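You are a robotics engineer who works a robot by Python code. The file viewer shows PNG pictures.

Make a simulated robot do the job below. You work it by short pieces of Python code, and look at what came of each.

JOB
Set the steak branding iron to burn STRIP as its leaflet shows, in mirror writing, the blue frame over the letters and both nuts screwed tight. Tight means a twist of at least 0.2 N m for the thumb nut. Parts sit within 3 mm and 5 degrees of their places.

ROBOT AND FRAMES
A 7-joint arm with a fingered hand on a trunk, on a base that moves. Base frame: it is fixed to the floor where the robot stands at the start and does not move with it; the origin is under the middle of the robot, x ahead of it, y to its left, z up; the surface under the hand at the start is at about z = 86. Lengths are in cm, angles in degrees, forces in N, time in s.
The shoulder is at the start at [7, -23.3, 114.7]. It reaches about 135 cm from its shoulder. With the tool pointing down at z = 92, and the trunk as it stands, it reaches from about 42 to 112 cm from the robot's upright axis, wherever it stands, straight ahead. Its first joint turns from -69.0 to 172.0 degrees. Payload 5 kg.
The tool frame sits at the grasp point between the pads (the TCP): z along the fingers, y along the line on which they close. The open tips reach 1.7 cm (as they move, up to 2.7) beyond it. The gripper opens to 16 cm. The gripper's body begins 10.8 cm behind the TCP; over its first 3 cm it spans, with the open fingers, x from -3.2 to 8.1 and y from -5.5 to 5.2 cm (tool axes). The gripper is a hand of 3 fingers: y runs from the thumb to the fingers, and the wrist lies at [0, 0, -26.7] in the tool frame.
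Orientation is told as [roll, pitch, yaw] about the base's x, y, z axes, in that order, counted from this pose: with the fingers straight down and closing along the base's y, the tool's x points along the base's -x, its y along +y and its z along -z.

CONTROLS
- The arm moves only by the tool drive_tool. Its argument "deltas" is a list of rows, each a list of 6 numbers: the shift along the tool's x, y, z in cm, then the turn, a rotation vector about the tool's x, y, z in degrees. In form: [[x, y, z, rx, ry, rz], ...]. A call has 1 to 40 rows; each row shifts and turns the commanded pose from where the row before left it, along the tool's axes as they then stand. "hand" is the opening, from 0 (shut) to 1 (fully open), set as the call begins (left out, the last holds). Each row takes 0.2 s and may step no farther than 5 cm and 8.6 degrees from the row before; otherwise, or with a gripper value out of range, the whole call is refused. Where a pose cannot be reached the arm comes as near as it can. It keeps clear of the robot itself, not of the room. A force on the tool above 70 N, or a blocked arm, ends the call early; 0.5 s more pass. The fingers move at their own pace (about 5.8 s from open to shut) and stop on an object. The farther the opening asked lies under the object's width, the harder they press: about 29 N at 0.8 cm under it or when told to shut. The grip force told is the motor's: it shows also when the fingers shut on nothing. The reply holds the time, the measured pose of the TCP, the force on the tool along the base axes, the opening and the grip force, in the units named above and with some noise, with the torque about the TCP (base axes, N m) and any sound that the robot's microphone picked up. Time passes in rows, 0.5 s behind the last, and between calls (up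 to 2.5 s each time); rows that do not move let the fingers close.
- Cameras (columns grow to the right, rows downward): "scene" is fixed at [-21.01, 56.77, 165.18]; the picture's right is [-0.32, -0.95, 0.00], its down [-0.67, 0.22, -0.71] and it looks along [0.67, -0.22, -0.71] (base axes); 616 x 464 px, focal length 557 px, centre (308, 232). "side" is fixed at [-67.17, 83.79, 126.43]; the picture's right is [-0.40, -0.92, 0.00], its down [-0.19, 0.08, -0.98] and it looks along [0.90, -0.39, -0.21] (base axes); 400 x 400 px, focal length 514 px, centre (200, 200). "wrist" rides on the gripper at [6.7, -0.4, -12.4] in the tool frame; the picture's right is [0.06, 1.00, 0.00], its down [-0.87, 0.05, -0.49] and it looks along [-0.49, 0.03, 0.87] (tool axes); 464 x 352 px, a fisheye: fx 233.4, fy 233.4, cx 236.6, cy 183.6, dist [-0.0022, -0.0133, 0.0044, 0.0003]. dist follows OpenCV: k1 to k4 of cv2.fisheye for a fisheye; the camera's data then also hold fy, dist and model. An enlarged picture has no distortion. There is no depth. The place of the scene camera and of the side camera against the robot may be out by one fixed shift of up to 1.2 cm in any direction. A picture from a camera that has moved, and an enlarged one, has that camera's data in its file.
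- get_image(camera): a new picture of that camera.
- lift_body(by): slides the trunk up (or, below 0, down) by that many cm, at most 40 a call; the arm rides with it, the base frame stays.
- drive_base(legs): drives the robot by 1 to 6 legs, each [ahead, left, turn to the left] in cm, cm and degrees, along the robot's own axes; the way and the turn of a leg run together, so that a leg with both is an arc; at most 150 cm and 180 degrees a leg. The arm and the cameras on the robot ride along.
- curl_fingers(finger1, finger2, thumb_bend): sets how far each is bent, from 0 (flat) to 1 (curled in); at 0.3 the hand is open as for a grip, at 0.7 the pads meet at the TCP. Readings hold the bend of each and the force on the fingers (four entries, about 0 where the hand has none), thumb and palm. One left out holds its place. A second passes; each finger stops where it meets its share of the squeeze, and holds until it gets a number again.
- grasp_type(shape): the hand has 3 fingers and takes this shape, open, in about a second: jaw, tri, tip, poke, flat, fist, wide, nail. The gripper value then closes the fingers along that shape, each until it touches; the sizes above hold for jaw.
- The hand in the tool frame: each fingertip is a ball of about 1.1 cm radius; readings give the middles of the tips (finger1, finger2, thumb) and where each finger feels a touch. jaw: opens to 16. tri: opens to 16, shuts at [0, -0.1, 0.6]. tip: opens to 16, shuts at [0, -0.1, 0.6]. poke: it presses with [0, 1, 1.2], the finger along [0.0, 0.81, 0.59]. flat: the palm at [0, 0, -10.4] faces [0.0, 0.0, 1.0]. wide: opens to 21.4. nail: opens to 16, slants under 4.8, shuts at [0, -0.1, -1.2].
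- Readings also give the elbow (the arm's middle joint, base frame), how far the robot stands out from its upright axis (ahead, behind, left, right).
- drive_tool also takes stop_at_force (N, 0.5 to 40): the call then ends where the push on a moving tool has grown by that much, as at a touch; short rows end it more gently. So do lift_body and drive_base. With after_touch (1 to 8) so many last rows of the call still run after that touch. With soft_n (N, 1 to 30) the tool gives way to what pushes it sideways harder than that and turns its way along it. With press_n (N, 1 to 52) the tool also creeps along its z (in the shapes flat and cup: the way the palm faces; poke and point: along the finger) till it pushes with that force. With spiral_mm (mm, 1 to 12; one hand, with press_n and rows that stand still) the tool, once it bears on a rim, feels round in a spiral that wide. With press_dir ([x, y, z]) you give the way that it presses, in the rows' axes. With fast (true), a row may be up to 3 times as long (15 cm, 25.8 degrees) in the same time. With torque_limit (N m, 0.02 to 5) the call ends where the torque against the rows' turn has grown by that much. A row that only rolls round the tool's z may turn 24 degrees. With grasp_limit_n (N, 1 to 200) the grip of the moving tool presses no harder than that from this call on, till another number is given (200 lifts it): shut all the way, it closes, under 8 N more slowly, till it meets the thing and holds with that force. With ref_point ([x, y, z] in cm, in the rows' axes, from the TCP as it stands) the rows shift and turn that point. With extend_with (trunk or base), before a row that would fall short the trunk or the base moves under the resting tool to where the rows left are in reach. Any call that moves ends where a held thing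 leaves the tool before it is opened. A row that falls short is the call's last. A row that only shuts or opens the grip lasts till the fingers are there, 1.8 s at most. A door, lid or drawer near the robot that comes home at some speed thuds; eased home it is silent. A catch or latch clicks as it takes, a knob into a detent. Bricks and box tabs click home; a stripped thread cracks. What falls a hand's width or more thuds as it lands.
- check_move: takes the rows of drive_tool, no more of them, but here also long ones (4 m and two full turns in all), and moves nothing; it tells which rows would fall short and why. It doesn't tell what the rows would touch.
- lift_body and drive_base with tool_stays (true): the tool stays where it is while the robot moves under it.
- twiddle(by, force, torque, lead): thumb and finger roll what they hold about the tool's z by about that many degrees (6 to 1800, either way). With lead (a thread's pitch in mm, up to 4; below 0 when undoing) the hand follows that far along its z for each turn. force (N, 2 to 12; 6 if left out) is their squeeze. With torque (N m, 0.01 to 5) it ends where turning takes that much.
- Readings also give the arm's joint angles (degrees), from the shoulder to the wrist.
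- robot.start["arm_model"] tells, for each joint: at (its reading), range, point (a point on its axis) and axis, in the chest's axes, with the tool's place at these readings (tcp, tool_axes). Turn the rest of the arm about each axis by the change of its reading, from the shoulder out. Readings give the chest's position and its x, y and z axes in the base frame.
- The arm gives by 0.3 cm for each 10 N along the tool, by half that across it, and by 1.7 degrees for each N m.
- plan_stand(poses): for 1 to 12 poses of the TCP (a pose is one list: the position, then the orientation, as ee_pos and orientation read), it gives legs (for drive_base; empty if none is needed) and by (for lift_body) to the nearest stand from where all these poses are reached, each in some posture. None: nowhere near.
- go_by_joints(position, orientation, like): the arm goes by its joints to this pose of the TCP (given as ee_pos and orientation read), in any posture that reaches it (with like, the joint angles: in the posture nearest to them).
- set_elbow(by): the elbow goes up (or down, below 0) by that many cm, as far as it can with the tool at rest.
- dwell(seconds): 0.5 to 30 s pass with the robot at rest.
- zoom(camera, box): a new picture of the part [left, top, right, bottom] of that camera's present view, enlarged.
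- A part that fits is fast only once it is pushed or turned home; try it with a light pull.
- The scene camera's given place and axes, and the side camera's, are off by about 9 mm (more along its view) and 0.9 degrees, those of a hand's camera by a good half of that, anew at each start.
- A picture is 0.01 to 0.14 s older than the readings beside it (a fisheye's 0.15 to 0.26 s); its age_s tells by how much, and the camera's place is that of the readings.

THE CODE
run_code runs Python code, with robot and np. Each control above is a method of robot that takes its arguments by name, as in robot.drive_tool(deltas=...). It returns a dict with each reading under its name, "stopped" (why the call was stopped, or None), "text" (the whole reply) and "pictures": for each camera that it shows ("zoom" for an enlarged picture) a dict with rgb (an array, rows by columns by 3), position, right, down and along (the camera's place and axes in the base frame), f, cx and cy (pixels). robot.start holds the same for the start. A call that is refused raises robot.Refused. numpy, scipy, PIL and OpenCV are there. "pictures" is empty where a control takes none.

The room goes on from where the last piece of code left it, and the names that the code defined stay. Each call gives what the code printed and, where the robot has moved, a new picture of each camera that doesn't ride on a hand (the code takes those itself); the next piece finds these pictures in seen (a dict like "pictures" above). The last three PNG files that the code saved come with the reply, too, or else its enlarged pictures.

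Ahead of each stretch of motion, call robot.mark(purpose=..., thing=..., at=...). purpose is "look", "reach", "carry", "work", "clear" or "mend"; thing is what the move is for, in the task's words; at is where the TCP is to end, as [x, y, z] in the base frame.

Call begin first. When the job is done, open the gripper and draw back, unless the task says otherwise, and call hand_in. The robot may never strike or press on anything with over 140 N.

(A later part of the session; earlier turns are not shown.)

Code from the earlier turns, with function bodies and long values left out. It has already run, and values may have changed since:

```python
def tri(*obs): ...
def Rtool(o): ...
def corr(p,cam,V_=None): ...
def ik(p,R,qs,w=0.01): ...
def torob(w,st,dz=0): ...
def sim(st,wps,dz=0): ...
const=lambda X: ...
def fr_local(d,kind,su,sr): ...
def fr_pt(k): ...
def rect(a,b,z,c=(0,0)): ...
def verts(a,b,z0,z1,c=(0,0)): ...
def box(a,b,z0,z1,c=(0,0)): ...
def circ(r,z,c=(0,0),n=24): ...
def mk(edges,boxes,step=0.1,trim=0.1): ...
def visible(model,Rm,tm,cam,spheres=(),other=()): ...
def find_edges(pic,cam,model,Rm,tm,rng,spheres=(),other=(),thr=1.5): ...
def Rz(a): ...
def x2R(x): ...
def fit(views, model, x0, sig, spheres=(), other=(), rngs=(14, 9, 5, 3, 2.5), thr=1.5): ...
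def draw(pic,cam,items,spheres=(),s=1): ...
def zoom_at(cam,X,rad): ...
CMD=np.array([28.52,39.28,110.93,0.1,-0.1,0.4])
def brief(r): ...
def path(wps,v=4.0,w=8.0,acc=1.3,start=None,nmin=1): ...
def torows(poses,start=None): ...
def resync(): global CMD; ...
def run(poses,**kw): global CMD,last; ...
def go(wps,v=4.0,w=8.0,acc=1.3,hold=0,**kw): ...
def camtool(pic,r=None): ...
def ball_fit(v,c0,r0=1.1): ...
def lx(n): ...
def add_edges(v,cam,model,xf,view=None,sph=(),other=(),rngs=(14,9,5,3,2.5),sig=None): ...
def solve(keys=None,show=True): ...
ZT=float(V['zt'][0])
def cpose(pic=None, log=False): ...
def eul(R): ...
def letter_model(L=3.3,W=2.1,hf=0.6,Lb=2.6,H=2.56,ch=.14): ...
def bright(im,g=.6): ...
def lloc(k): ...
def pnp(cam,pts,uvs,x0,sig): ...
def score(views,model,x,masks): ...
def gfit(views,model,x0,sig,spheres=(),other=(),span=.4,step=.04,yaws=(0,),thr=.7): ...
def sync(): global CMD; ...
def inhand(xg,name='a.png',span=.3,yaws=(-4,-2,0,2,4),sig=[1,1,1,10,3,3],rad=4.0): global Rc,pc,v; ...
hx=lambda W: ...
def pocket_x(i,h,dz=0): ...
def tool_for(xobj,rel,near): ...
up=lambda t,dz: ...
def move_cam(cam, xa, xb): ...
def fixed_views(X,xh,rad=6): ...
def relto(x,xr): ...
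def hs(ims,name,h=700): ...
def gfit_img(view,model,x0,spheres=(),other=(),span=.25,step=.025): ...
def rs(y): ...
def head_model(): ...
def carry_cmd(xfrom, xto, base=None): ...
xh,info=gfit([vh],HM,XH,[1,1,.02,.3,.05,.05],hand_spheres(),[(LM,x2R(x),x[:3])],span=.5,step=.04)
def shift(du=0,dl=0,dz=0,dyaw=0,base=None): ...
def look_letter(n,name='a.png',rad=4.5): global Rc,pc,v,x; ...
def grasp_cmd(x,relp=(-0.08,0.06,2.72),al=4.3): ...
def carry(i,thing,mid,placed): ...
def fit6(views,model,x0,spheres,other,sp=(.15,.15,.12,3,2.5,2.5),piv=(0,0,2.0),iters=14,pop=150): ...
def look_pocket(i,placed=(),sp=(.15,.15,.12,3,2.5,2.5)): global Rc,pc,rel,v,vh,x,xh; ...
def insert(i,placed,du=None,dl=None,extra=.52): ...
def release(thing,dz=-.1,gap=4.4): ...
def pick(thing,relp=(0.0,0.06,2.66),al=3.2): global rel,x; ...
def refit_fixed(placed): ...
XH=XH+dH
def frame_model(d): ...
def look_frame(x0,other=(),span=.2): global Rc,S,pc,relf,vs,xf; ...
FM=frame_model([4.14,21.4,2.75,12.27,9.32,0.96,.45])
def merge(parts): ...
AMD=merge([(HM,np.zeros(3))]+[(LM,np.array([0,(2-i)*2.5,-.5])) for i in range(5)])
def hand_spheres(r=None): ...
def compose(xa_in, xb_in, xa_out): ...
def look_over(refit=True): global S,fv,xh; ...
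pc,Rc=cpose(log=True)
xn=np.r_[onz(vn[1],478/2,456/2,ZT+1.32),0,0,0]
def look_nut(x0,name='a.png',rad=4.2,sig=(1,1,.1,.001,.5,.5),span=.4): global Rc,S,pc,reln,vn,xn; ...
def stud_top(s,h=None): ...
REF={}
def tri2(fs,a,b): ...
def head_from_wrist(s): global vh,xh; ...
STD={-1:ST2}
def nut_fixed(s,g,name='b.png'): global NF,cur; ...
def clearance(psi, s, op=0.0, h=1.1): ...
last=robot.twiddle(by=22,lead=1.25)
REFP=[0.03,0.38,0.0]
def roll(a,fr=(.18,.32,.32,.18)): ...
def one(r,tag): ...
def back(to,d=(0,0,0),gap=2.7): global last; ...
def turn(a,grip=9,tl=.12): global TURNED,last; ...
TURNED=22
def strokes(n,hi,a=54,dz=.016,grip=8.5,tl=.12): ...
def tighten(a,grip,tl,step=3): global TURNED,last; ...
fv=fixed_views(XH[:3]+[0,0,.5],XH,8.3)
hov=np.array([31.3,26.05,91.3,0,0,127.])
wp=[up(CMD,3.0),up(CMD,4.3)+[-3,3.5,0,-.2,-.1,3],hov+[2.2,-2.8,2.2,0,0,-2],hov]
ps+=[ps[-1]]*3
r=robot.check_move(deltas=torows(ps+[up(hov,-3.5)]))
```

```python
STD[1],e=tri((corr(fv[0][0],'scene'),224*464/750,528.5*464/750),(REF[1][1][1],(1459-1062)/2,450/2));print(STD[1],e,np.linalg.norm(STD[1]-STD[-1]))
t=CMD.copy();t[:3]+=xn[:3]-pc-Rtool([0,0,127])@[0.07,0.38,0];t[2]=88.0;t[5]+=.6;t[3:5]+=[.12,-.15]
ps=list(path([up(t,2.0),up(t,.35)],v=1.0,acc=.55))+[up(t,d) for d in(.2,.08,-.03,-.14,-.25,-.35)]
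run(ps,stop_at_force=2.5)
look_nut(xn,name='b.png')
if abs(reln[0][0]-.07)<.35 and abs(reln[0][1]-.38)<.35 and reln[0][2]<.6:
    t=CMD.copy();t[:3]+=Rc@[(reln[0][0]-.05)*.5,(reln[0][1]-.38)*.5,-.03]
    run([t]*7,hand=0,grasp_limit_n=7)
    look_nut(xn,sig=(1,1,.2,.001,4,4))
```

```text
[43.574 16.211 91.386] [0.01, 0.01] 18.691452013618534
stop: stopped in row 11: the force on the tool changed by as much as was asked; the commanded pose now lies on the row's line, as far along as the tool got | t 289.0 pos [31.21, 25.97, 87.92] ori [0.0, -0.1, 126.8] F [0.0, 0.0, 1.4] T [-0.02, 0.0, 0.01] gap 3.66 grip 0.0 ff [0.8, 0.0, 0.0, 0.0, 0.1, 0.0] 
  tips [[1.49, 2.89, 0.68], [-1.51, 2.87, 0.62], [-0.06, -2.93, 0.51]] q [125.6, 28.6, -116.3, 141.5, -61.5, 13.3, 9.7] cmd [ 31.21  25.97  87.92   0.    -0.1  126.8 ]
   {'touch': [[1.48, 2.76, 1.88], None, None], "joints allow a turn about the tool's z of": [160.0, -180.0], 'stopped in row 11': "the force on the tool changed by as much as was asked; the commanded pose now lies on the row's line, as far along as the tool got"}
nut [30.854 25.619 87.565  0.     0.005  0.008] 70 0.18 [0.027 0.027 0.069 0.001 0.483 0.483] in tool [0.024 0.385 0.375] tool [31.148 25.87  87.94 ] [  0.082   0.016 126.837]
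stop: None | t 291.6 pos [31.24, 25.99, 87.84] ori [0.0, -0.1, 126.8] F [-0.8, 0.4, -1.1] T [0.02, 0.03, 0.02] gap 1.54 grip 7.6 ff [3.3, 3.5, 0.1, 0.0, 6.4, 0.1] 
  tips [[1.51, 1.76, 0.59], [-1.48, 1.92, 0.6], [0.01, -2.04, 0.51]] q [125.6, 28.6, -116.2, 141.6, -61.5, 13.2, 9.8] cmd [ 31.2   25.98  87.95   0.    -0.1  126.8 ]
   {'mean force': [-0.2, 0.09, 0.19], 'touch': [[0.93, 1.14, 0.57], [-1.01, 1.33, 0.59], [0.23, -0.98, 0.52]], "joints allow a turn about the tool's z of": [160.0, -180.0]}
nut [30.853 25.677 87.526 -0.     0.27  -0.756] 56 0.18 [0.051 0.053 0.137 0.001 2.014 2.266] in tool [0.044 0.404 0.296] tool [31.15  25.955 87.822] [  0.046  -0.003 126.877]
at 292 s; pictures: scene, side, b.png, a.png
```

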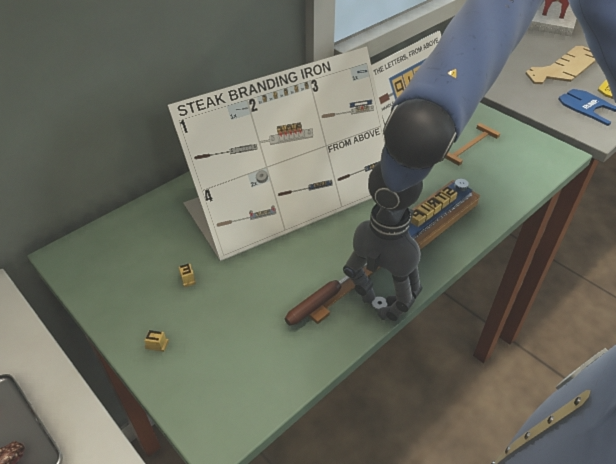

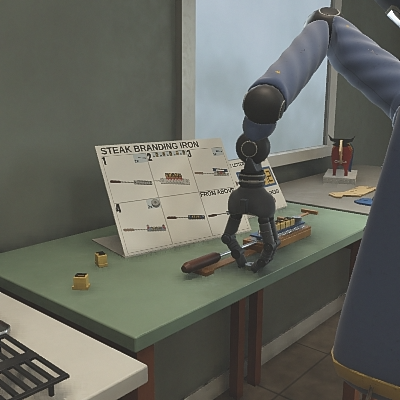

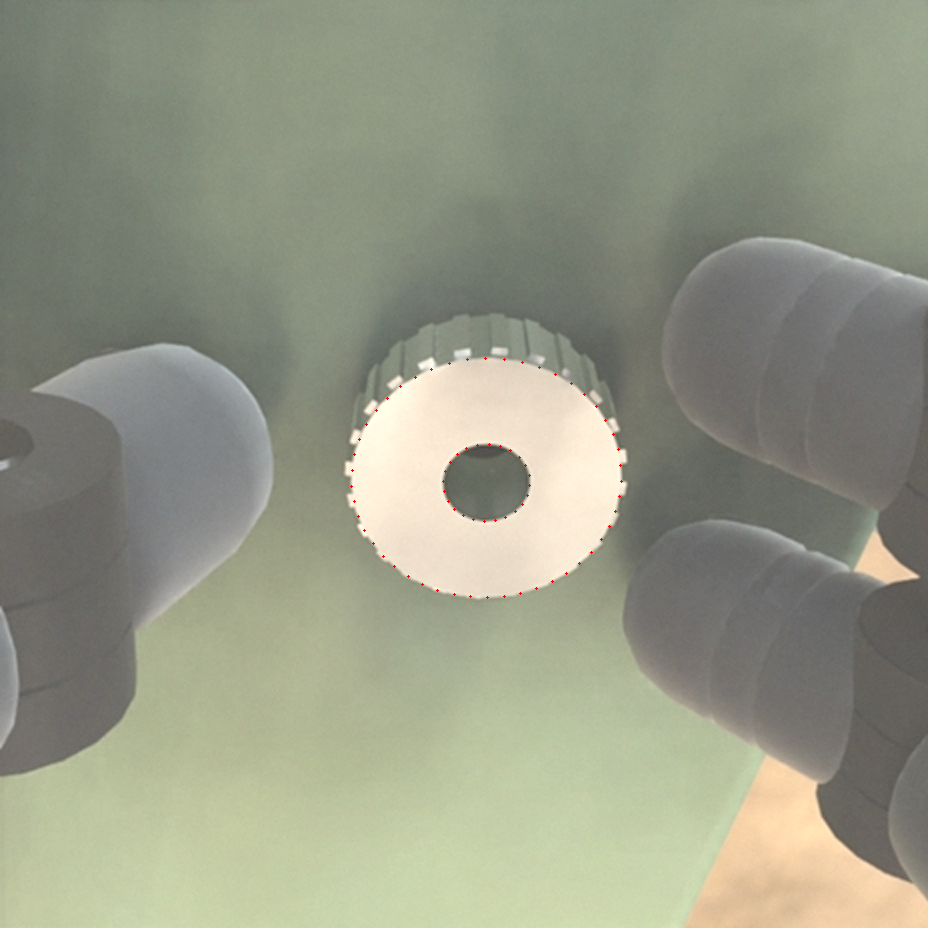

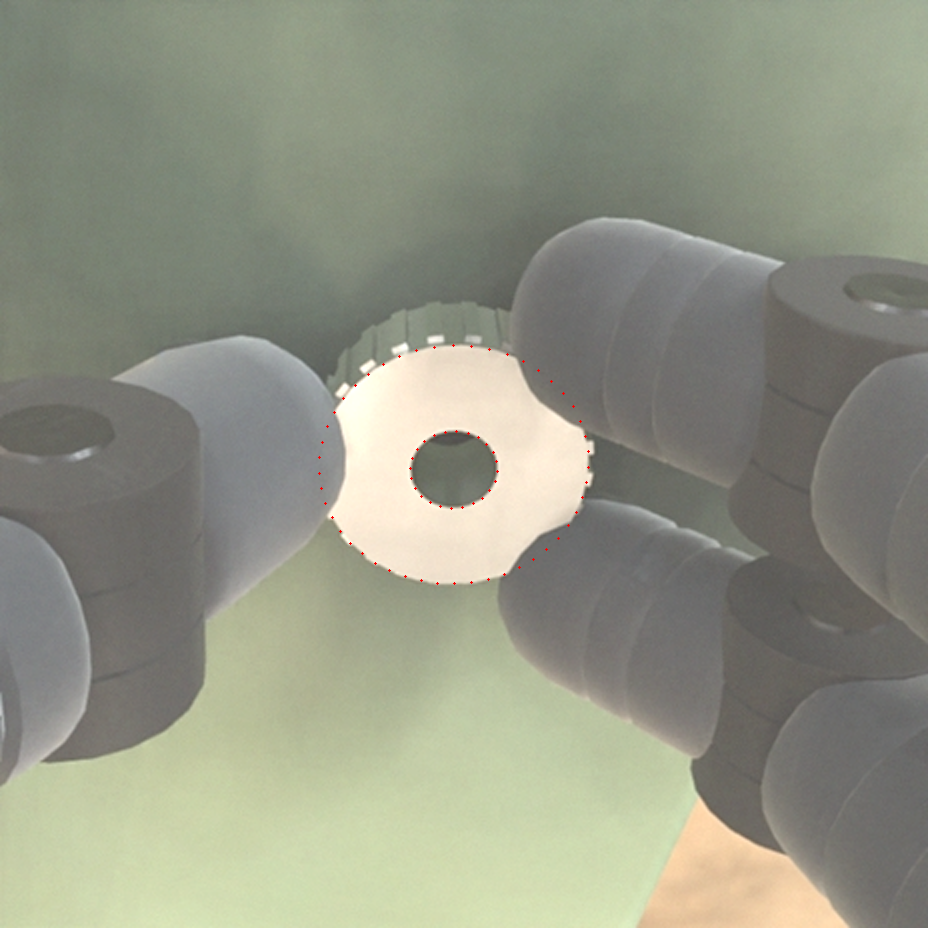

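```python
t=np.array([43.78,16.25,93.55,0,-.1,126.8])
ps=list(path([up(CMD,3.0),up(CMD,6.0)+[2.4,-1.8,0,0,0,0],t+[-1.6,1.2,1.2,0,0,0],up(t,.5),t],v=2.6,acc=.55));ps+=[ps[-1]]*3
robot.mark(purpose='carry',thing='thumb nut for the near stud',at=[float(a) for a in up(t,-1.1)[:3]]);run(ps)
look_nut(None,sig=(1,1,.2,.001,4,4),span=.25);head_from_wrist(1)
nut_fixed(1,STD[1]+xn[:3]-stud_top(1,xh)-[0,0,.1])
```

```text
stop: None | t 294.9 pos [43.75, 16.2, 93.42] ori [0.0, -0.1, 126.8] F [-0.3, -0.4, 0.3] T [-0.01, -0.01, 0.01] gap 1.54 grip 7.1 ff [3.0, 3.5, 0.0, 0.0, 6.3, 0.0] 
  tips [[1.51, 1.76, 0.59], [-1.48, 1.92, 0.6], [0.01, -2.04, 0.51]] q [133.7, 45.8, -122.8, 135.6, -69.8, 20.5, -14.5] cmd [ 43.78  16.25  93.55   0.    -0.1  126.8 ]
   {'mean force': [-0.18, -0.09, -0.73], 'touch': [[0.9, 1.14, 0.64], [-1.01, 1.14, 0.53], [0.2, -1.02, 0.44]], "joints allow a turn about the tool's z of": [180.0, -150.0]}
nut [43.419 16.009 93.146 -0.076  0.45  -1.016] 57 0.24 [0.049 0.053 0.137 0.001 2.034 2.218] in tool [0.04 0.4  0.31] tool [43.714 16.28  93.457] [ -0.149   0.018 126.804]
head [-0.066 -0.298  0.081 -0.171 -0.022  0.015] 602 0.36 NUT top - stud top (u,l,z) [-0.054  0.023  1.712]
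fixed: nut top - stud top [-0.008  0.067  1.635] tilt [ 0.178 -0.604] 99 0.23 [ 0.023  0.017  0.019 10.     0.922  0.82 ]
at 295 s; pictures: scene, side, a.png, b.png
```

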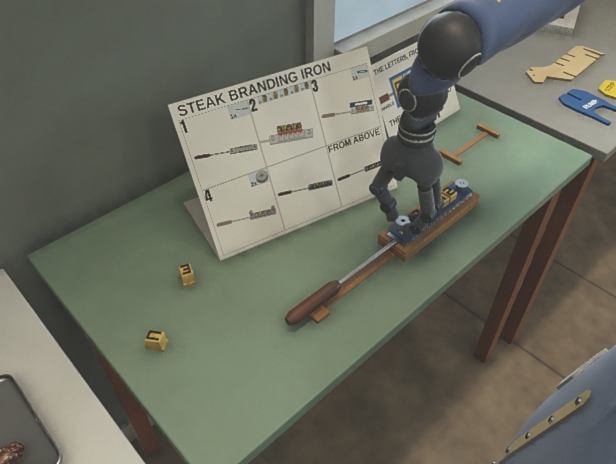

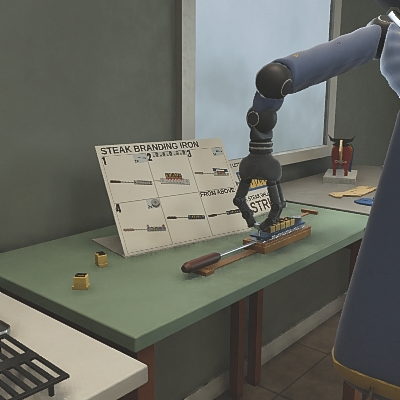

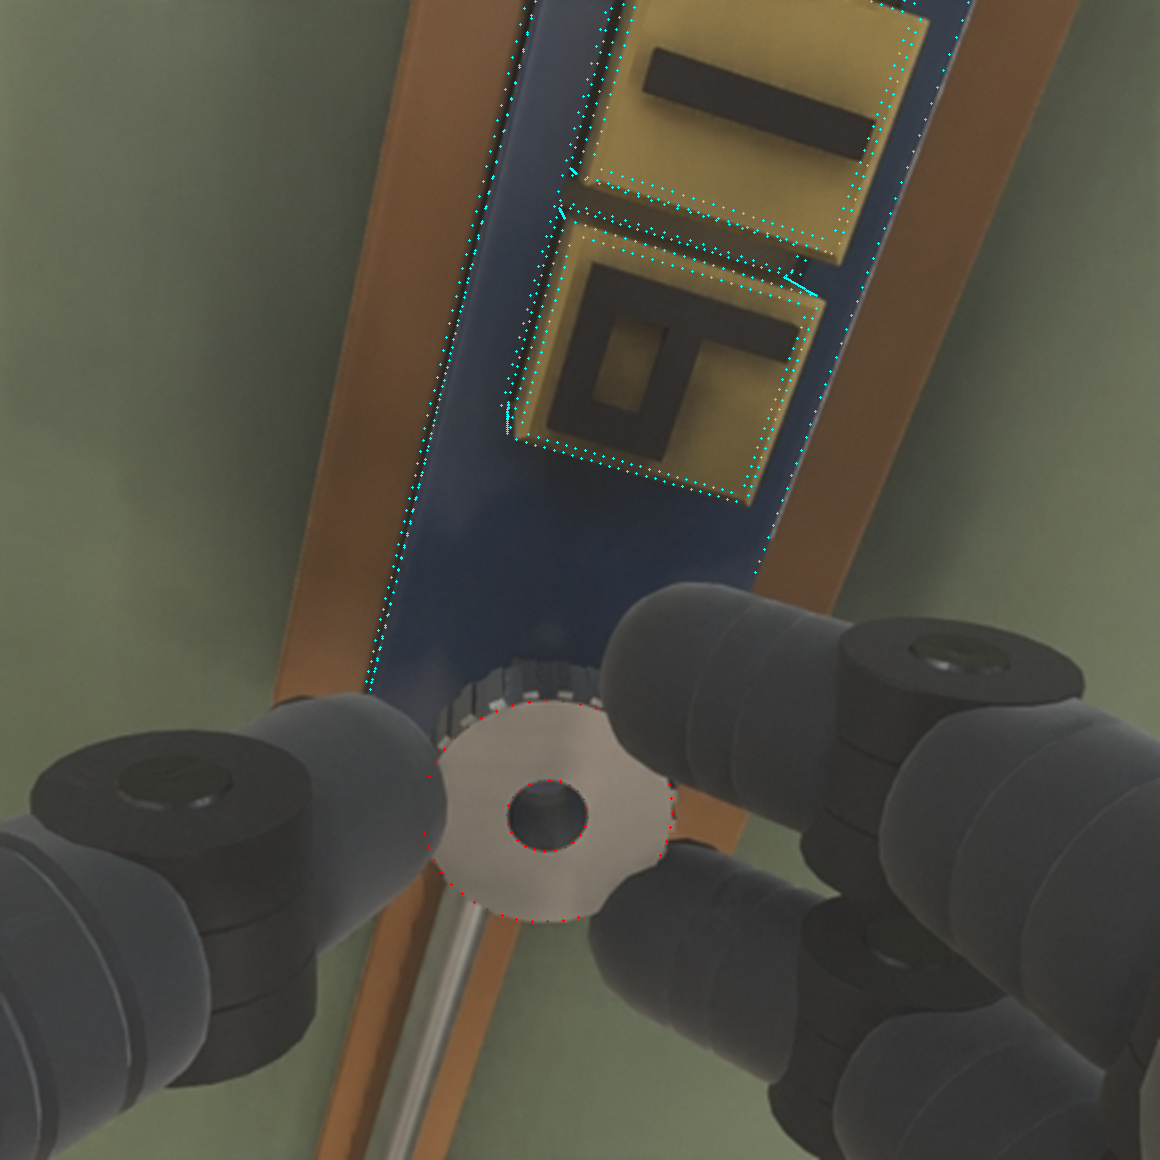

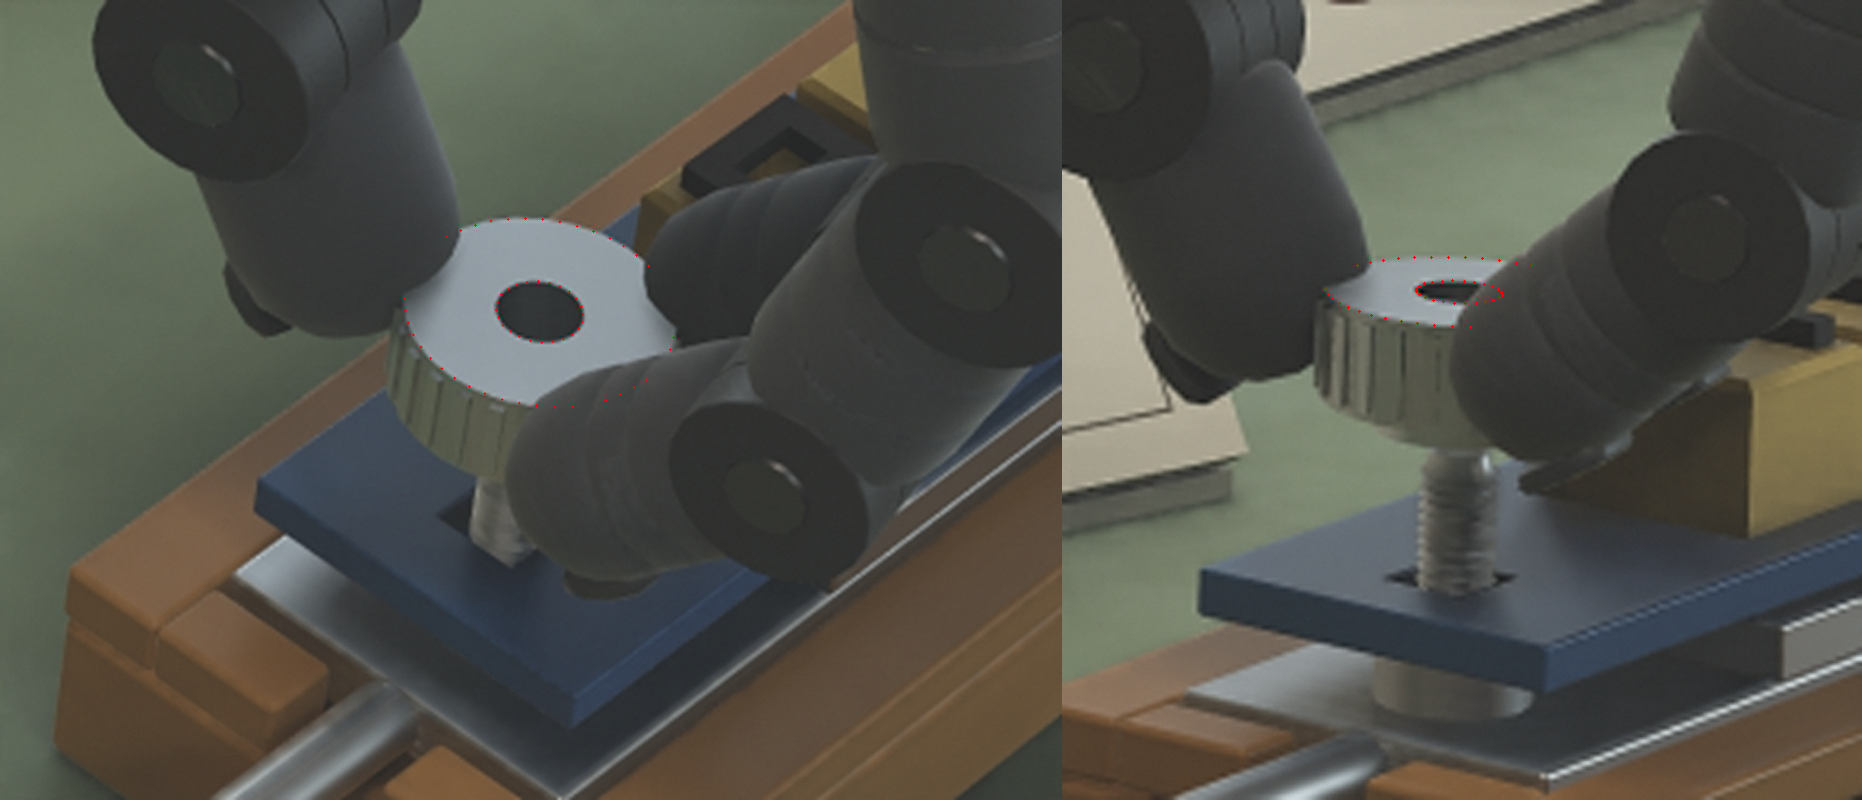

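```python
t=shift(.02,-.04,0);z0=last['ee_pos'][2]
run([up(t,-d) for d in(.1,.22,.34,.48,.64,.8,.92,1.02,1.1,1.18,1.26,1.34,1.42)],stop_at_force=2.5)
last=robot.dwell(seconds=.5);brief(last)
nut_fixed(1,STD[1]+[0,0,1.635+last['ee_pos'][2]-z0]);look_nut(None,sig=(1,1,.2,.001,4,4),span=.25)
```

```text
stop: stopped in row 10: the force on the tool changed by as much as was asked; the commanded pose now lies on the row's line, as far along as the tool got | t 297.4 pos [43.9, 16.2, 92.38] ori [0.0, -0.1, 126.8] F [-2.4, 0.9, -1.2] T [-0.05, 0.03, 0.02] gap 1.53 grip 7.0 ff [3.2, 4.7, 0.0, 0.1, 5.8, 0.0] 
  tips [[1.51, 1.76, 0.59], [-1.55, 2.02, 0.55], [-0.02, -1.88, 0.46]] q [132.6, 46.0, -123.0, 135.8, -69.6, 19.3, -14.5] cmd [ 43.9   16.2   92.38   0.    -0.1  126.8 ]
   {'touch': [[0.89, 1.17, 0.55], [-0.92, 1.32, 0.6], [0.11, -0.95, 0.49]], "joints allow a turn about the tool's z of": [180.0, -150.0], 'stopped in row 10': "the force on the tool changed by as much as was asked; the commanded pose now lies on the row's line, as far along as the tool got"}
stop: None | t 297.9 pos [43.9, 16.2, 92.39] ori [0.0, -0.1, 126.8] F [-2.8, 0.6, -1.1] T [0.01, 0.06, 0.0] gap 1.53 grip 7.1 ff [3.2, 4.6, 0.1, 0.0, 5.8, 0.1] 
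  tips [[1.51, 1.76, 0.59], [-1.55, 2.02, 0.55], [-0.02, -1.88, 0.46]] q [132.6, 46.0, -123.0, 135.8, -69.6, 19.3, -14.5] cmd [ 43.9   16.2   92.38   0.    -0.1  126.8 ]
   {'mean force': [-2.48, 0.68, -1.68], 'touch': [[0.92, 1.19, 0.58], [-0.98, 1.25, 0.62], [0.09, -1.01, 0.51]]}
fixed: nut top - stud top [-0.043  0.018  0.533] tilt [-0.478 -0.045] 88 0.22 [ 0.024  0.017  0.019 10.     0.949  0.916]
nut [43.445 15.89  92.202 -0.179  0.187 -0.663] 56 0.16 [0.05  0.053 0.137 0.001 2.054 2.201] in tool [0.005 0.438 0.33 ] tool [43.792 16.156 92.533] [  0.001   0.037 126.704]
at 298 s; pictures: scene, side, b.png, a.png
```

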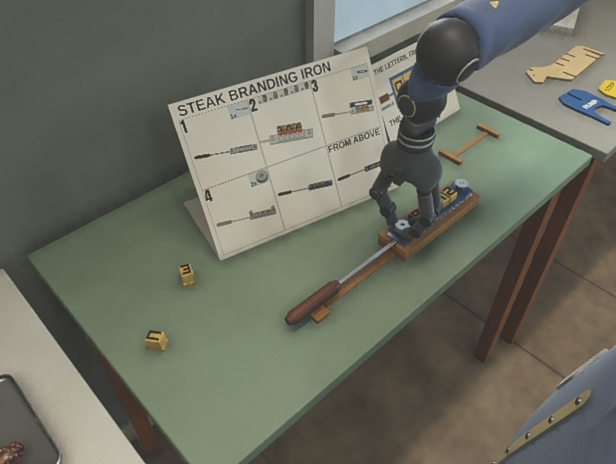

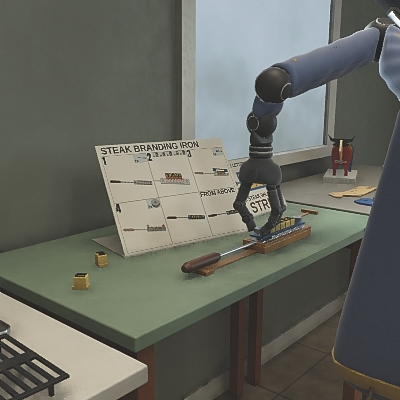

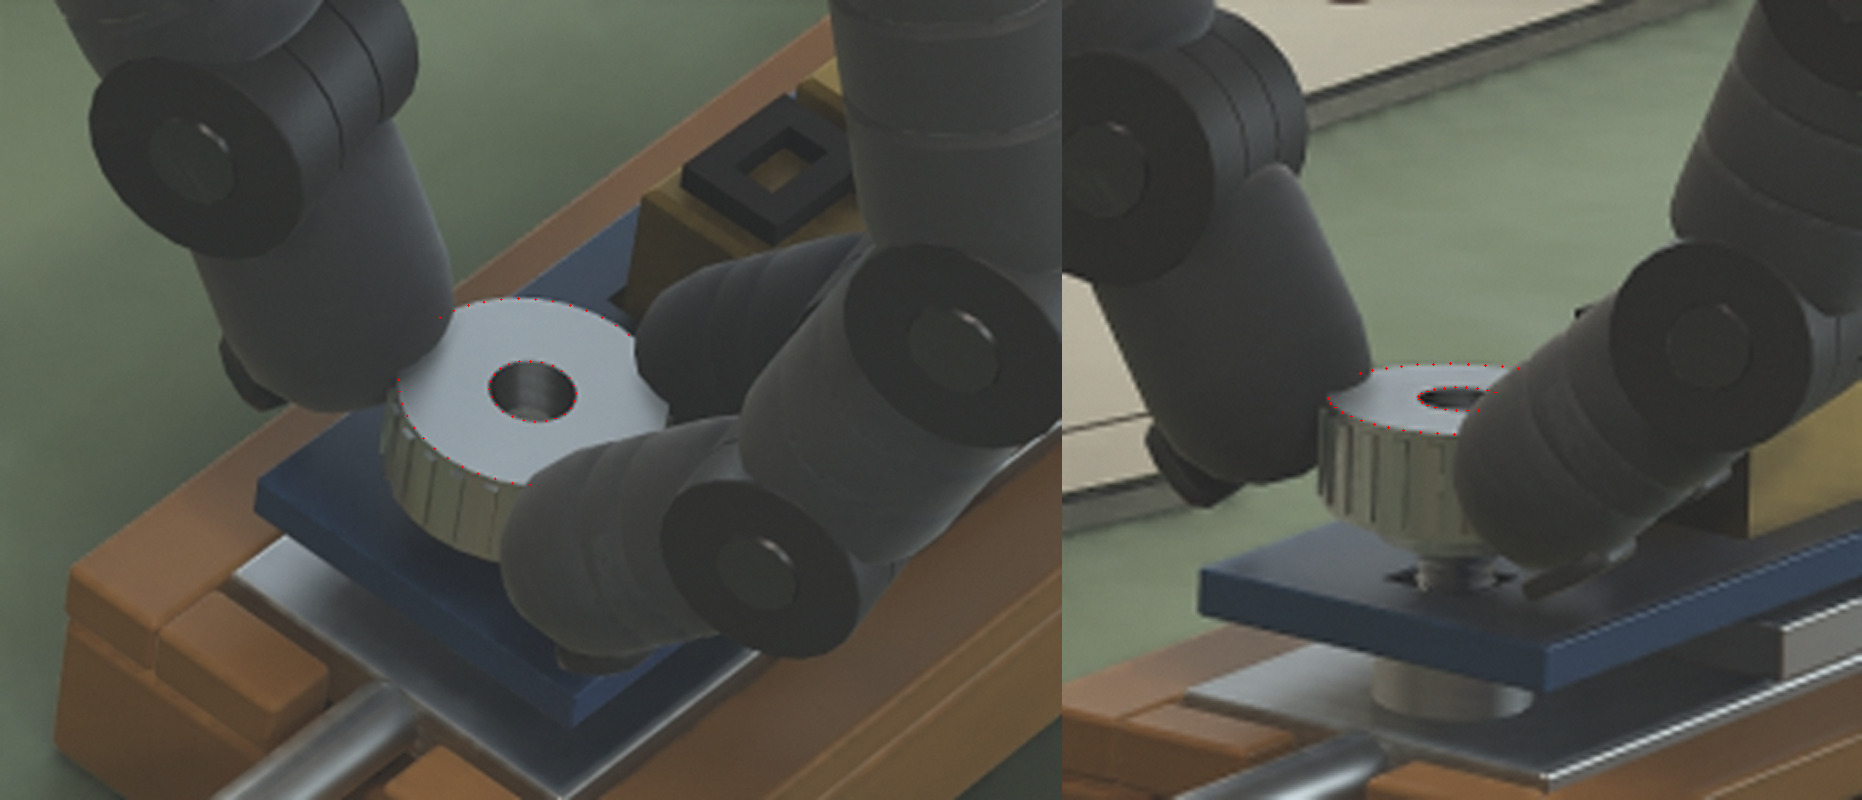

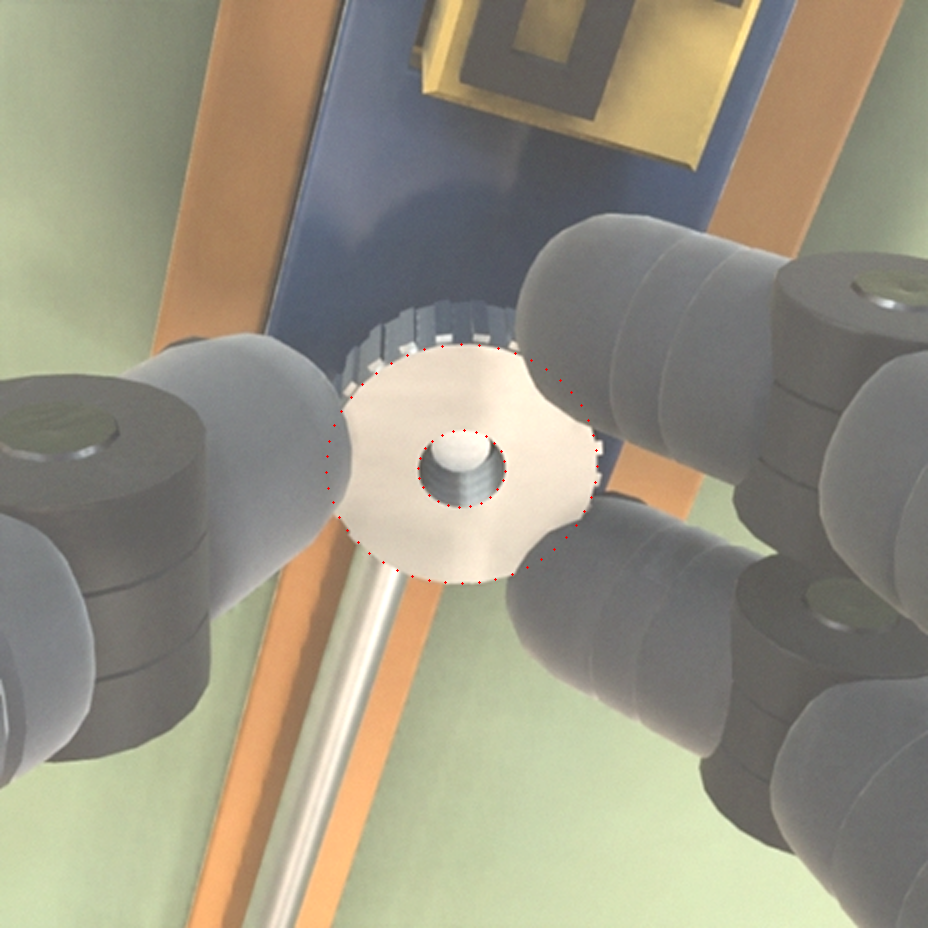

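```python
robot.mark(purpose='work',thing='screw the thumb nut down the near stud',at=[43.85,16.2,91.9])
TURNED=0;y0=last['orientation'][2]
last=robot.drive_tool(deltas=[[-.04,.035,.01,0,0,5]]+roll(47),torque_limit=.12,ref_point=REFP);one(last,' turn');resync();TURNED+=y0-last['orientation'][2]
if not last['stopped']: strokes(9,127,52,dz=.014)
print(TURNED);look_nut(np.r_[xn[:3],0,0,0]-[0,0,.25,0,0,0],sig=(1,1,.1,.001,.5,.5),span=.4);nut_fixed(1,NF[:3]-[0,0,TURNED/360*.125])
```

```text
turn 299.3 [43.8, 16.02, 92.44] [0.1, 0.0, 74.9] F [-3.8, 0.0, -2.3] Tz 0.0 gap 1.51 ff [4.9, 4.4, 0.1, 0.1, 5.1, 0.0]  
 back 301.7 [43.9, 16.35, 92.3] [0.0, 0.0, 127.2] F [-0.3, 0.0, 0.2] Tz -0.03 gap 2.54 ff [0.0, 0.0, 0.1, 0.0, 0.0, 0.0]  
 turn 303.7 [44.0, 15.84, 92.33] [0.1, -0.3, 75.2] F [-1.5, -0.9, 0.0] Tz 0.03 gap 1.57 ff [5.2, 3.7, 0.0, 0.0, 6.1, 0.0]  
 back 305.9 [43.67, 16.33, 92.34] [0.0, -0.3, 127.1] F [-1.2, -0.3, -1.0] Tz -0.02 gap 2.71 ff [0.1, 0.0, 0.0, 0.0, 0.0, 0.1]  
 turn 308.0 [43.81, 16.02, 92.4] [0.1, -0.1, 75.0] F [0.0, -0.5, -1.2] Tz 0.03 gap 1.76 ff [4.6, 3.8, 0.1, 0.0, 5.8, 0.0]  
 back 310.9 [43.8, 16.24, 92.41] [0.0, -0.1, 127.1] F [0.3, -0.1, 0.5] Tz 0.0 gap 2.62 ff [0.0, 0.1, 0.0, 0.1, 0.1, 0.1]  
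 turn 313.0 [43.8, 16.02, 92.25] [0.2, -0.1, 74.9] F [-1.5, 0.8, 0.6] Tz 0.04 gap 1.56 ff [4.6, 4.5, 0.1, 0.0, 6.4, 0.0]  
 back 315.3 [43.76, 16.26, 92.25] [0.1, -0.2, 127.3] F [-0.3, -0.8, 0.0] Tz -0.03 gap 2.63 ff [0.0, 0.1, 0.0, 0.1, 0.1, 0.0]  
 turn 317.3 [43.81, 15.93, 92.21] [0.2, -0.2, 74.9] F [-1.0, 2.7, -0.3] Tz -0.01 gap 1.57 ff [3.8, 4.4, 0.0, 0.0, 5.9, 0.0]  
 back 319.8 [43.79, 16.28, 92.22] [0.0, 0.0, 127.2] F [-0.1, 0.8, 0.8] Tz 0.04 gap 2.5 ff [0.1, 0.1, 0.1, 0.0, 0.1, 0.0]  
 turn 322.0 [43.81, 16.12, 92.28] [0.0, -0.3, 75.1] F [1.3, 3.3, -0.1] Tz 0.06 gap 1.54 ff [3.5, 4.7, 0.1, 0.1, 8.3, 0.0]  
 back 324.5 [43.76, 16.3, 92.3] [0.0, -0.2, 127.3] F [0.3, 0.6, -1.5] Tz 0.02 gap 2.55 ff [0.1, 0.0, 0.1, 0.1, 0.1, 0.0]  
 turn 326.6 [43.88, 15.9, 92.25] [0.1, -0.2, 75.0] F [-1.4, 2.9, 0.5] Tz 0.05 gap 1.51 ff [3.6, 6.0, 0.0, 0.0, 6.6, 0.0]  
 back 329.5 [43.93, 16.27, 92.25] [0.1, -0.3, 127.1] F [-0.4, -0.3, -0.1] Tz 0.02 gap 2.83 ff [0.1, 0.0, 0.0, 0.0, 0.1, 0.0]  
 turn 332.2 [43.92, 15.94, 92.24] [0.2, -0.2, 75.2] F [-1.6, 2.6, -1.2] Tz 0.0 gap 1.71 ff [3.4, 5.1, 0.0, 0.0, 5.6, 0.0]  
 back 334.4 [43.82, 16.35, 92.36] [-0.2, 0.1, 127.1] F [0.5, -0.1, 0.6] Tz 0.01 gap 2.64 ff [0.1, 0.1, 0.0, 0.0, 0.0, 0.0]  
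 turn 336.5 [43.85, 15.92, 92.32] [0.2, -0.2, 74.9] F [-3.0, 0.0, -0.8] Tz 0.0 gap 1.67 ff [3.9, 4.7, 0.1, 0.0, 5.8, 0.0]  
 back 338.7 [43.92, 16.23, 92.33] [0.1, -0.2, 127.3] F [0.3, -0.6, 0.7] Tz 0.0 gap 2.74 ff [0.0, 0.0, 0.0, 0.0, 0.0, 0.0]  
 turn 341.0 [44.04, 15.85, 92.34] [0.1, -0.2, 74.9] F [-2.5, -1.8, 0.3] Tz 0.08 gap 1.71 ff [4.5, 3.4, 0.0, 0.1, 4.6, 0.0]  
521.5
nut [43.303 16.095 91.922  0.    -0.051 -0.006] 56 0.31 [0.015 0.042 0.078 0.001 0.485 0.493] in tool [0.001 0.485 0.434] tool [43.772 15.967 92.355] [ 0.208 -0.225 74.922]
Traceback (most recent call last):
  File "code68", line 6, in nut_fixed
    NF,info=fit6(cur,NM,np.r_[g,0,0,0],S_,[(ASM,x2R(XH),XH[:3])],sp=(.13,.13,.13,.01,.5,.5),piv=(0,0,0),iters=8,pop=120)
            ~~~~^^^^^^^^^^^^^^^^^^^^^^^^^^^^^^^^^^^^^^^^^^^^^^^^^^^^^^^^^^^^^^^^^^^^^^^^^^^^^^^^^^^^^^^^^^^^^^^^^^^^^^^^
  File "code41", line 20, in fit6
    x,info=fit(views,model,tox(m),[1,1,1,10,5,5],spheres,other,rngs=(4,3,3,2.5,2),thr=.7);s=score(views,model,x,getm(x))
           ~~~^^^^^^^^^^^^^^^^^^^^^^^^^^^^^^^^^^^^^^^^^^^^^^^^^^^^^^^^^^^^^^^^^^^^^^^^^^^
  File "code16", line 66, in fit
    w_=1/np.sqrt(1+(res(x)*3/max(.7,rng/4))**2)
                    ~~~^^^
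  File "code16", line 64, in res
    return np.concatenate([((proj(cam,model['P'][i]@x2R(x).T+x[:3])-q)*n).sum(1)/3 for (pic,cam),(i,q,n) in zip(views,M) if len(i)])
           ~~~~~~~~~~~~~~^^^^^^^^^^^^^^^^^^^^^^^^^^^^^^^^^^^^^^^^^^^^^^^^^^^^^^^^^^^^^^^^^^^^^^^^^^^^^^^^^^^^^^^^^^^^^^^^^^^^^^^^^^^
ValueError: need at least one array to concatenate
at 341 s; pictures: scene, side, a.png
```

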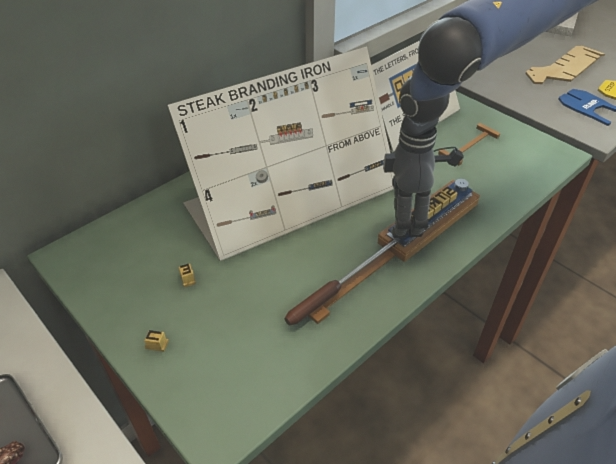

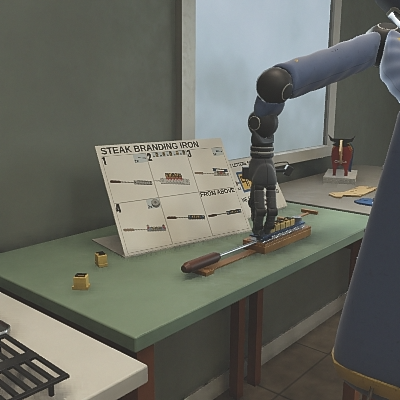

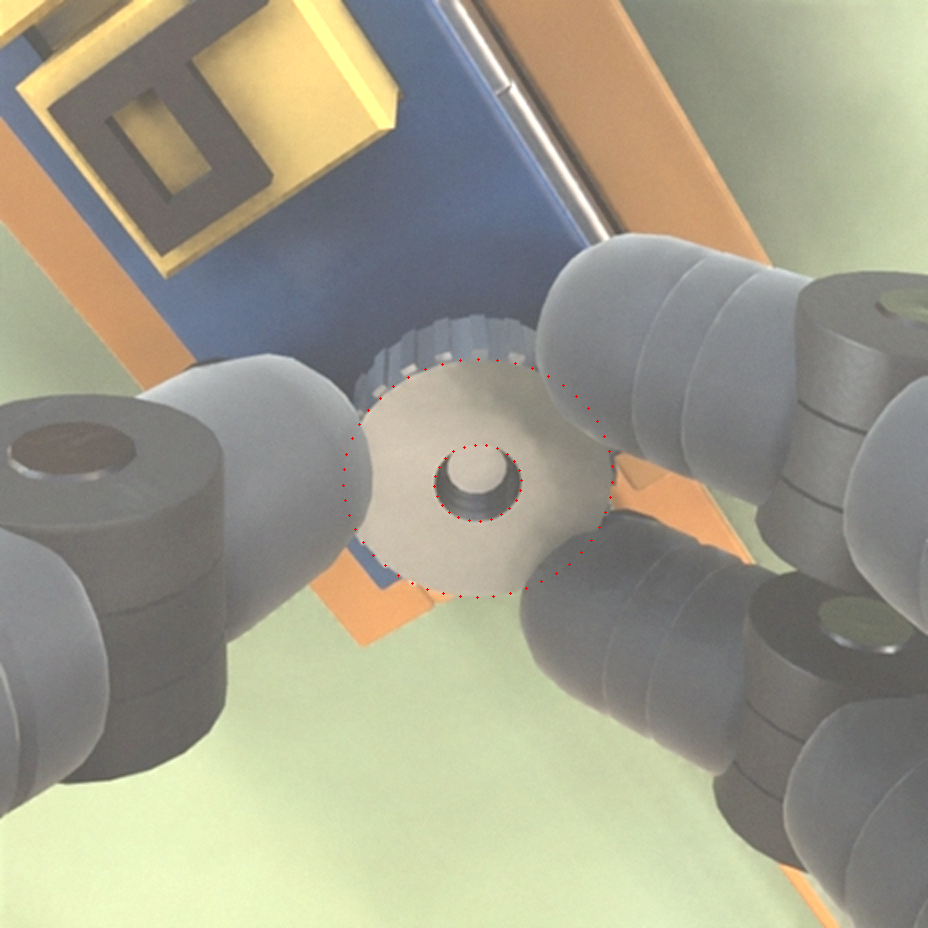

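```python
import inspect
robot.mark(purpose='work',thing='screw the thumb nut down the near stud',at=[43.9,15.95,92.1])
back(127,(0,.05,.05)); turn(52,8.5,.12)
strokes(7,127,52,.018)
print(TURNED)
look_nut(np.r_[xn[:3]-[0,0,.14],0,0,0],sig=(1,1,.1,.001,.5,.5),span=.4)
```

```text
back 343.2 [43.74, 16.27, 92.2] [0.2, -0.1, 127.3] F [-0.5, 0.1, 0.4] Tz 0.02 gap 2.77 ff [0.0, 0.1, 0.0, 0.0, 0.0, 0.0]  
 turn 345.3 [44.0, 16.01, 92.2] [-0.1, -0.3, 74.9] F [0.7, 2.0, -0.4] Tz 0.02 gap 1.58 ff [3.7, 5.2, 0.1, 0.0, 7.5, 0.1]  
 back 347.6 [43.74, 16.3, 92.26] [0.0, -0.3, 127.2] F [0.0, 0.3, 0.3] Tz 0.03 gap 2.56 ff [0.0, 0.0, 0.0, 0.0, 0.0, 0.0]  
 turn 349.7 [43.86, 16.01, 92.25] [0.2, -0.2, 75.2] F [-0.9, 0.7, -0.6] Tz 0.05 gap 1.44 ff [3.9, 5.1, 0.0, 0.1, 7.7, 0.0]  
 back 352.0 [43.86, 16.39, 92.37] [0.1, -0.3, 126.9] F [-0.6, -0.2, 0.1] Tz 0.0 gap 2.6 ff [0.0, 0.0, 0.0, 0.0, 0.1, 0.0]  
 turn 354.1 [43.77, 16.0, 92.25] [0.1, -0.3, 75.1] F [-1.4, -0.7, 0.7] Tz 0.04 gap 1.83 ff [4.1, 3.3, 0.0, 0.0, 4.7, 0.0]  
 back 356.4 [43.83, 16.15, 92.25] [0.2, -0.2, 126.8] F [-0.5, -0.3, -0.1] Tz 0.01 gap 2.77 ff [0.0, 0.0, 0.0, 0.0, 0.0, 0.1]  
 turn 358.5 [43.82, 15.96, 92.37] [0.2, -0.2, 75.0] F [-1.2, 1.6, -0.3] Tz 0.02 gap 1.85 ff [4.0, 4.4, 0.0, 0.0, 5.5, 0.1]  
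 back 361.5 [43.72, 16.31, 92.17] [-0.1, 0.0, 126.9] F [0.0, -0.3, -0.6] Tz 0.02 gap 2.52 ff [0.0, 0.0, 0.1, 0.0, 0.0, 0.1]  
 turn 363.6 [43.75, 16.06, 92.17] [-0.2, -0.3, 74.5] F [2.6, 1.9, -0.3] Tz 0.0 gap 1.64 ff [3.2, 3.6, 0.0, 0.0, 8.6, 0.0]  
 back 365.9 [43.84, 16.23, 92.16] [-0.1, -0.2, 127.5] F [0.2, -1.3, 0.0] Tz -0.01 gap 2.55 ff [0.0, 0.1, 0.0, 0.0, 0.0, 0.0]  
 turn 368.0 [43.97, 16.02, 92.03] [0.2, -0.2, 75.5] F [1.7, 0.6, -0.3] Tz 0.02 gap 1.64 ff [4.7, 3.3, 0.0, 0.1, 7.9, 0.0]  
 back 370.4 [43.76, 16.32, 92.15] [0.0, -0.2, 127.0] F [0.0, 0.6, 0.5] Tz 0.01 gap 2.62 ff [0.0, 0.1, 0.0, 0.1, 0.0, 0.0]  
 turn 372.5 [43.86, 15.94, 92.13] [-0.1, -0.3, 74.5] F [0.7, 2.1, -0.1] Tz 0.03 gap 1.66 ff [3.4, 4.2, 0.0, 0.0, 7.2, 0.1]  
 back 374.8 [43.61, 16.39, 92.08] [0.1, 0.0, 127.7] F [-0.5, -0.7, 0.4] Tz 0.02 gap 2.56 ff [0.0, 0.0, 0.0, 0.1, 0.0, 0.0]  
 turn 376.9 [43.8, 16.07, 91.99] [0.2, -0.2, 75.3] F [-0.3, 2.7, 0.6] Tz 0.02 gap 1.45 ff [4.4, 3.9, 0.0, 0.0, 6.8, 0.1]  
938.8
nut [43.476 16.051 91.772  0.     0.005 -0.007] 57 0.19 [0.014 0.041 0.077 0.001 0.484 0.493] in tool [0.103 0.404 0.341] tool [43.894 16.047 92.111] [ 0.218 -0.13  75.346]
at 377 s; pictures: scene, side, a.png
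```

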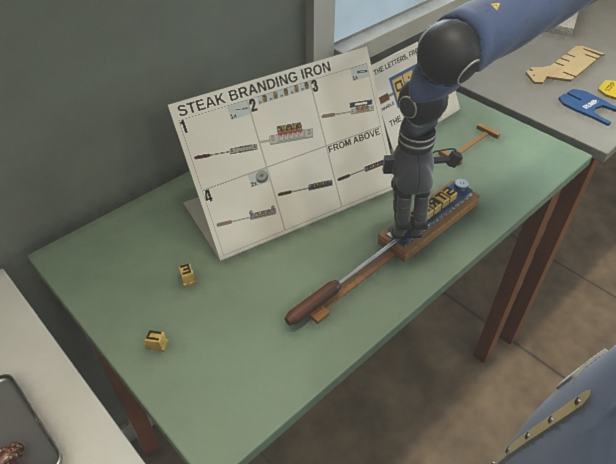

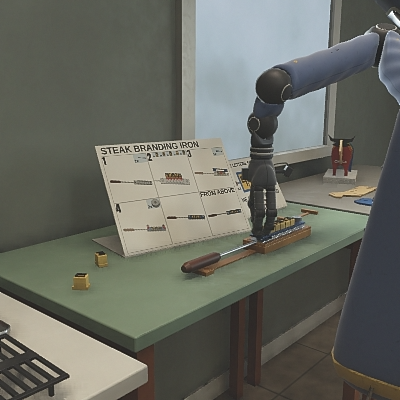

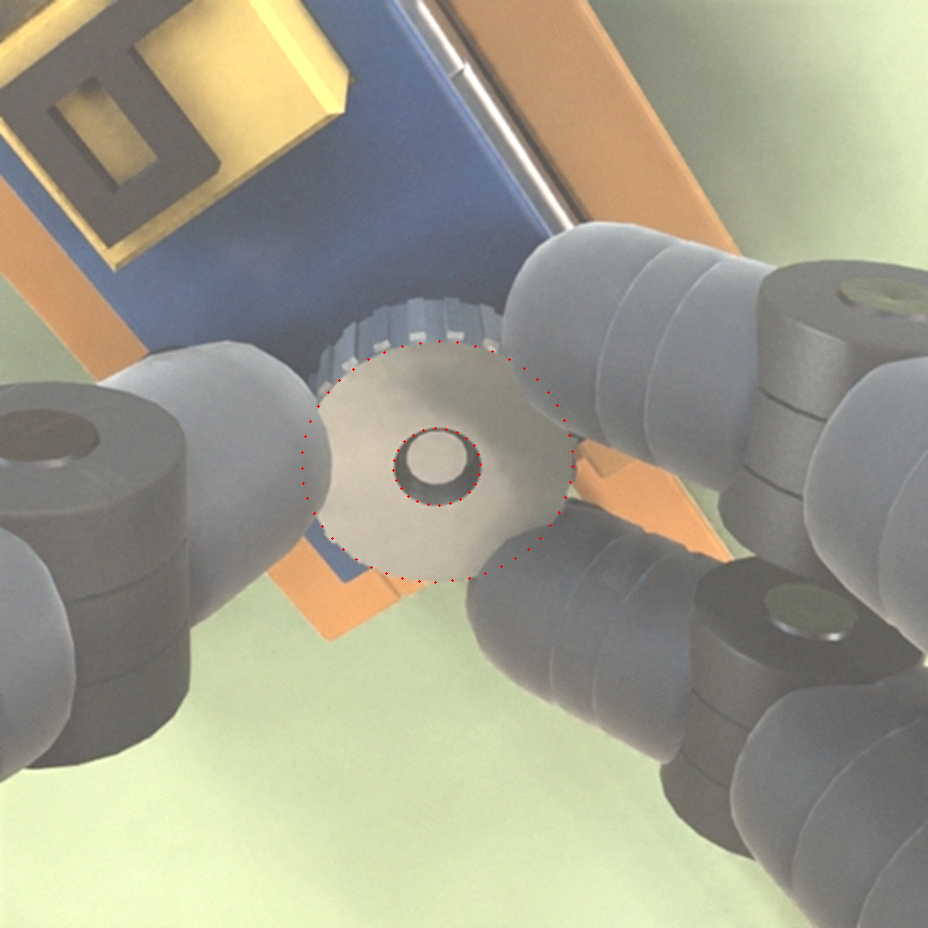

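```python
robot.mark(purpose='work',thing='screw the thumb nut down the near stud',at=[43.9,16.0,91.95])
strokes(8,127,52,.015)
print(TURNED)
look_nut(np.r_[xn[:3]-[0,0,.14],0,0,0],sig=(1,1,.1,.001,.5,.5),span=.4)
```

```text
back 379.4 [43.87, 16.25, 92.11] [0.2, -0.1, 127.3] F [-0.7, 0.6, 0.0] Tz 0.02 gap 2.55 ff [0.1, 0.0, 0.1, 0.0, 0.1, 0.0]  
 turn 381.5 [43.9, 15.92, 92.04] [0.2, -0.3, 74.9] F [2.3, 2.1, -0.5] Tz 0.0 gap 1.42 ff [3.7, 4.7, 0.0, 0.0, 8.8, 0.0]  
 back 383.9 [43.71, 16.35, 92.11] [0.0, 0.3, 127.5] F [-0.8, 0.6, 0.1] Tz 0.01 gap 2.57 ff [0.0, 0.1, 0.0, 0.0, 0.0, 0.0]  
 turn 386.0 [43.86, 15.97, 91.91] [0.1, -0.3, 74.9] F [0.1, 2.0, 0.4] Tz 0.02 gap 1.55 ff [3.8, 5.4, 0.0, 0.1, 8.6, 0.0]  
 back 388.4 [43.79, 16.42, 91.97] [0.1, -0.1, 127.4] F [-0.6, -0.4, 0.0] Tz -0.04 gap 2.55 ff [0.0, 0.1, 0.0, 0.0, 0.1, 0.0]  
 turn 390.5 [43.79, 16.08, 91.94] [-0.1, -0.2, 75.3] F [0.3, 0.7, 0.3] Tz -0.02 gap 1.5 ff [4.7, 3.9, 0.0, 0.0, 7.7, 0.1]  
 back 393.1 [43.93, 16.33, 92.07] [0.0, -0.1, 127.2] F [0.5, 0.4, 0.0] Tz -0.02 gap 2.59 ff [0.1, 0.0, 0.0, 0.0, 0.1, 0.0]  
 turn 395.1 [43.87, 16.04, 92.0] [0.1, -0.5, 75.0] F [0.8, 2.4, 0.5] Tz 0.01 gap 1.6 ff [4.0, 4.3, 0.0, 0.0, 8.0, 0.0]  
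 back 397.4 [43.65, 16.29, 92.02] [0.1, -0.3, 127.3] F [0.8, 0.0, 0.0] Tz 0.03 gap 2.56 ff [0.0, 0.0, 0.0, 0.0, 0.0, 0.0]  
 turn 399.8 [43.76, 16.06, 92.04] [0.0, -0.3, 75.0] F [-1.2, 3.7, 0.9] Tz 0.02 gap 1.51 ff [4.5, 4.8, 0.0, 0.0, 7.0, 0.0]  
 back 403.1 [43.77, 16.31, 91.96] [0.0, -0.2, 127.4] F [-0.1, 0.5, 0.6] Tz 0.0 gap 2.63 ff [0.0, 0.0, 0.0, 0.0, 0.0, 0.0]  
 turn 405.2 [43.86, 15.85, 92.05] [0.0, -0.4, 74.8] F [2.5, 0.3, 1.0] Tz 0.0 gap 1.55 ff [4.8, 3.4, 0.0, 0.0, 9.5, 0.1]  
 back 407.7 [43.75, 16.24, 91.94] [-0.1, -0.2, 127.5] F [0.6, 0.1, 0.1] Tz 0.01 gap 2.52 ff [0.1, 0.1, 0.1, 0.0, 0.0, 0.1]  
 turn 409.7 [43.86, 15.98, 91.95] [0.0, -0.4, 75.2] F [1.1, 1.5, -0.2] Tz 0.02 gap 1.65 ff [3.4, 3.8, 0.0, 0.1, 8.1, 0.0]  
 back 411.9 [43.68, 16.14, 91.89] [0.1, -0.1, 127.4] F [0.3, 0.6, 1.6] Tz -0.02 gap 2.64 ff [0.0, 0.0, 0.0, 0.0, 0.1, 0.0]  
 turn 414.1 [43.87, 15.92, 92.05] [0.2, -0.1, 75.1] F [0.5, 2.7, 0.3] Tz 0.06 gap 1.53 ff [4.3, 3.6, 0.0, 0.1, 6.5, 0.1]  
1357.5999999999997
nut [43.381 15.866 91.595  0.    -0.06   0.001] 55 0.36 [0.016 0.044 0.081 0.001 0.487 0.494] in tool [0.143 0.39  0.297] tool [43.795 15.903 91.891] [ 0.142 -0.11  75.05 ]
at 414 s; pictures: scene, side, a.png
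```

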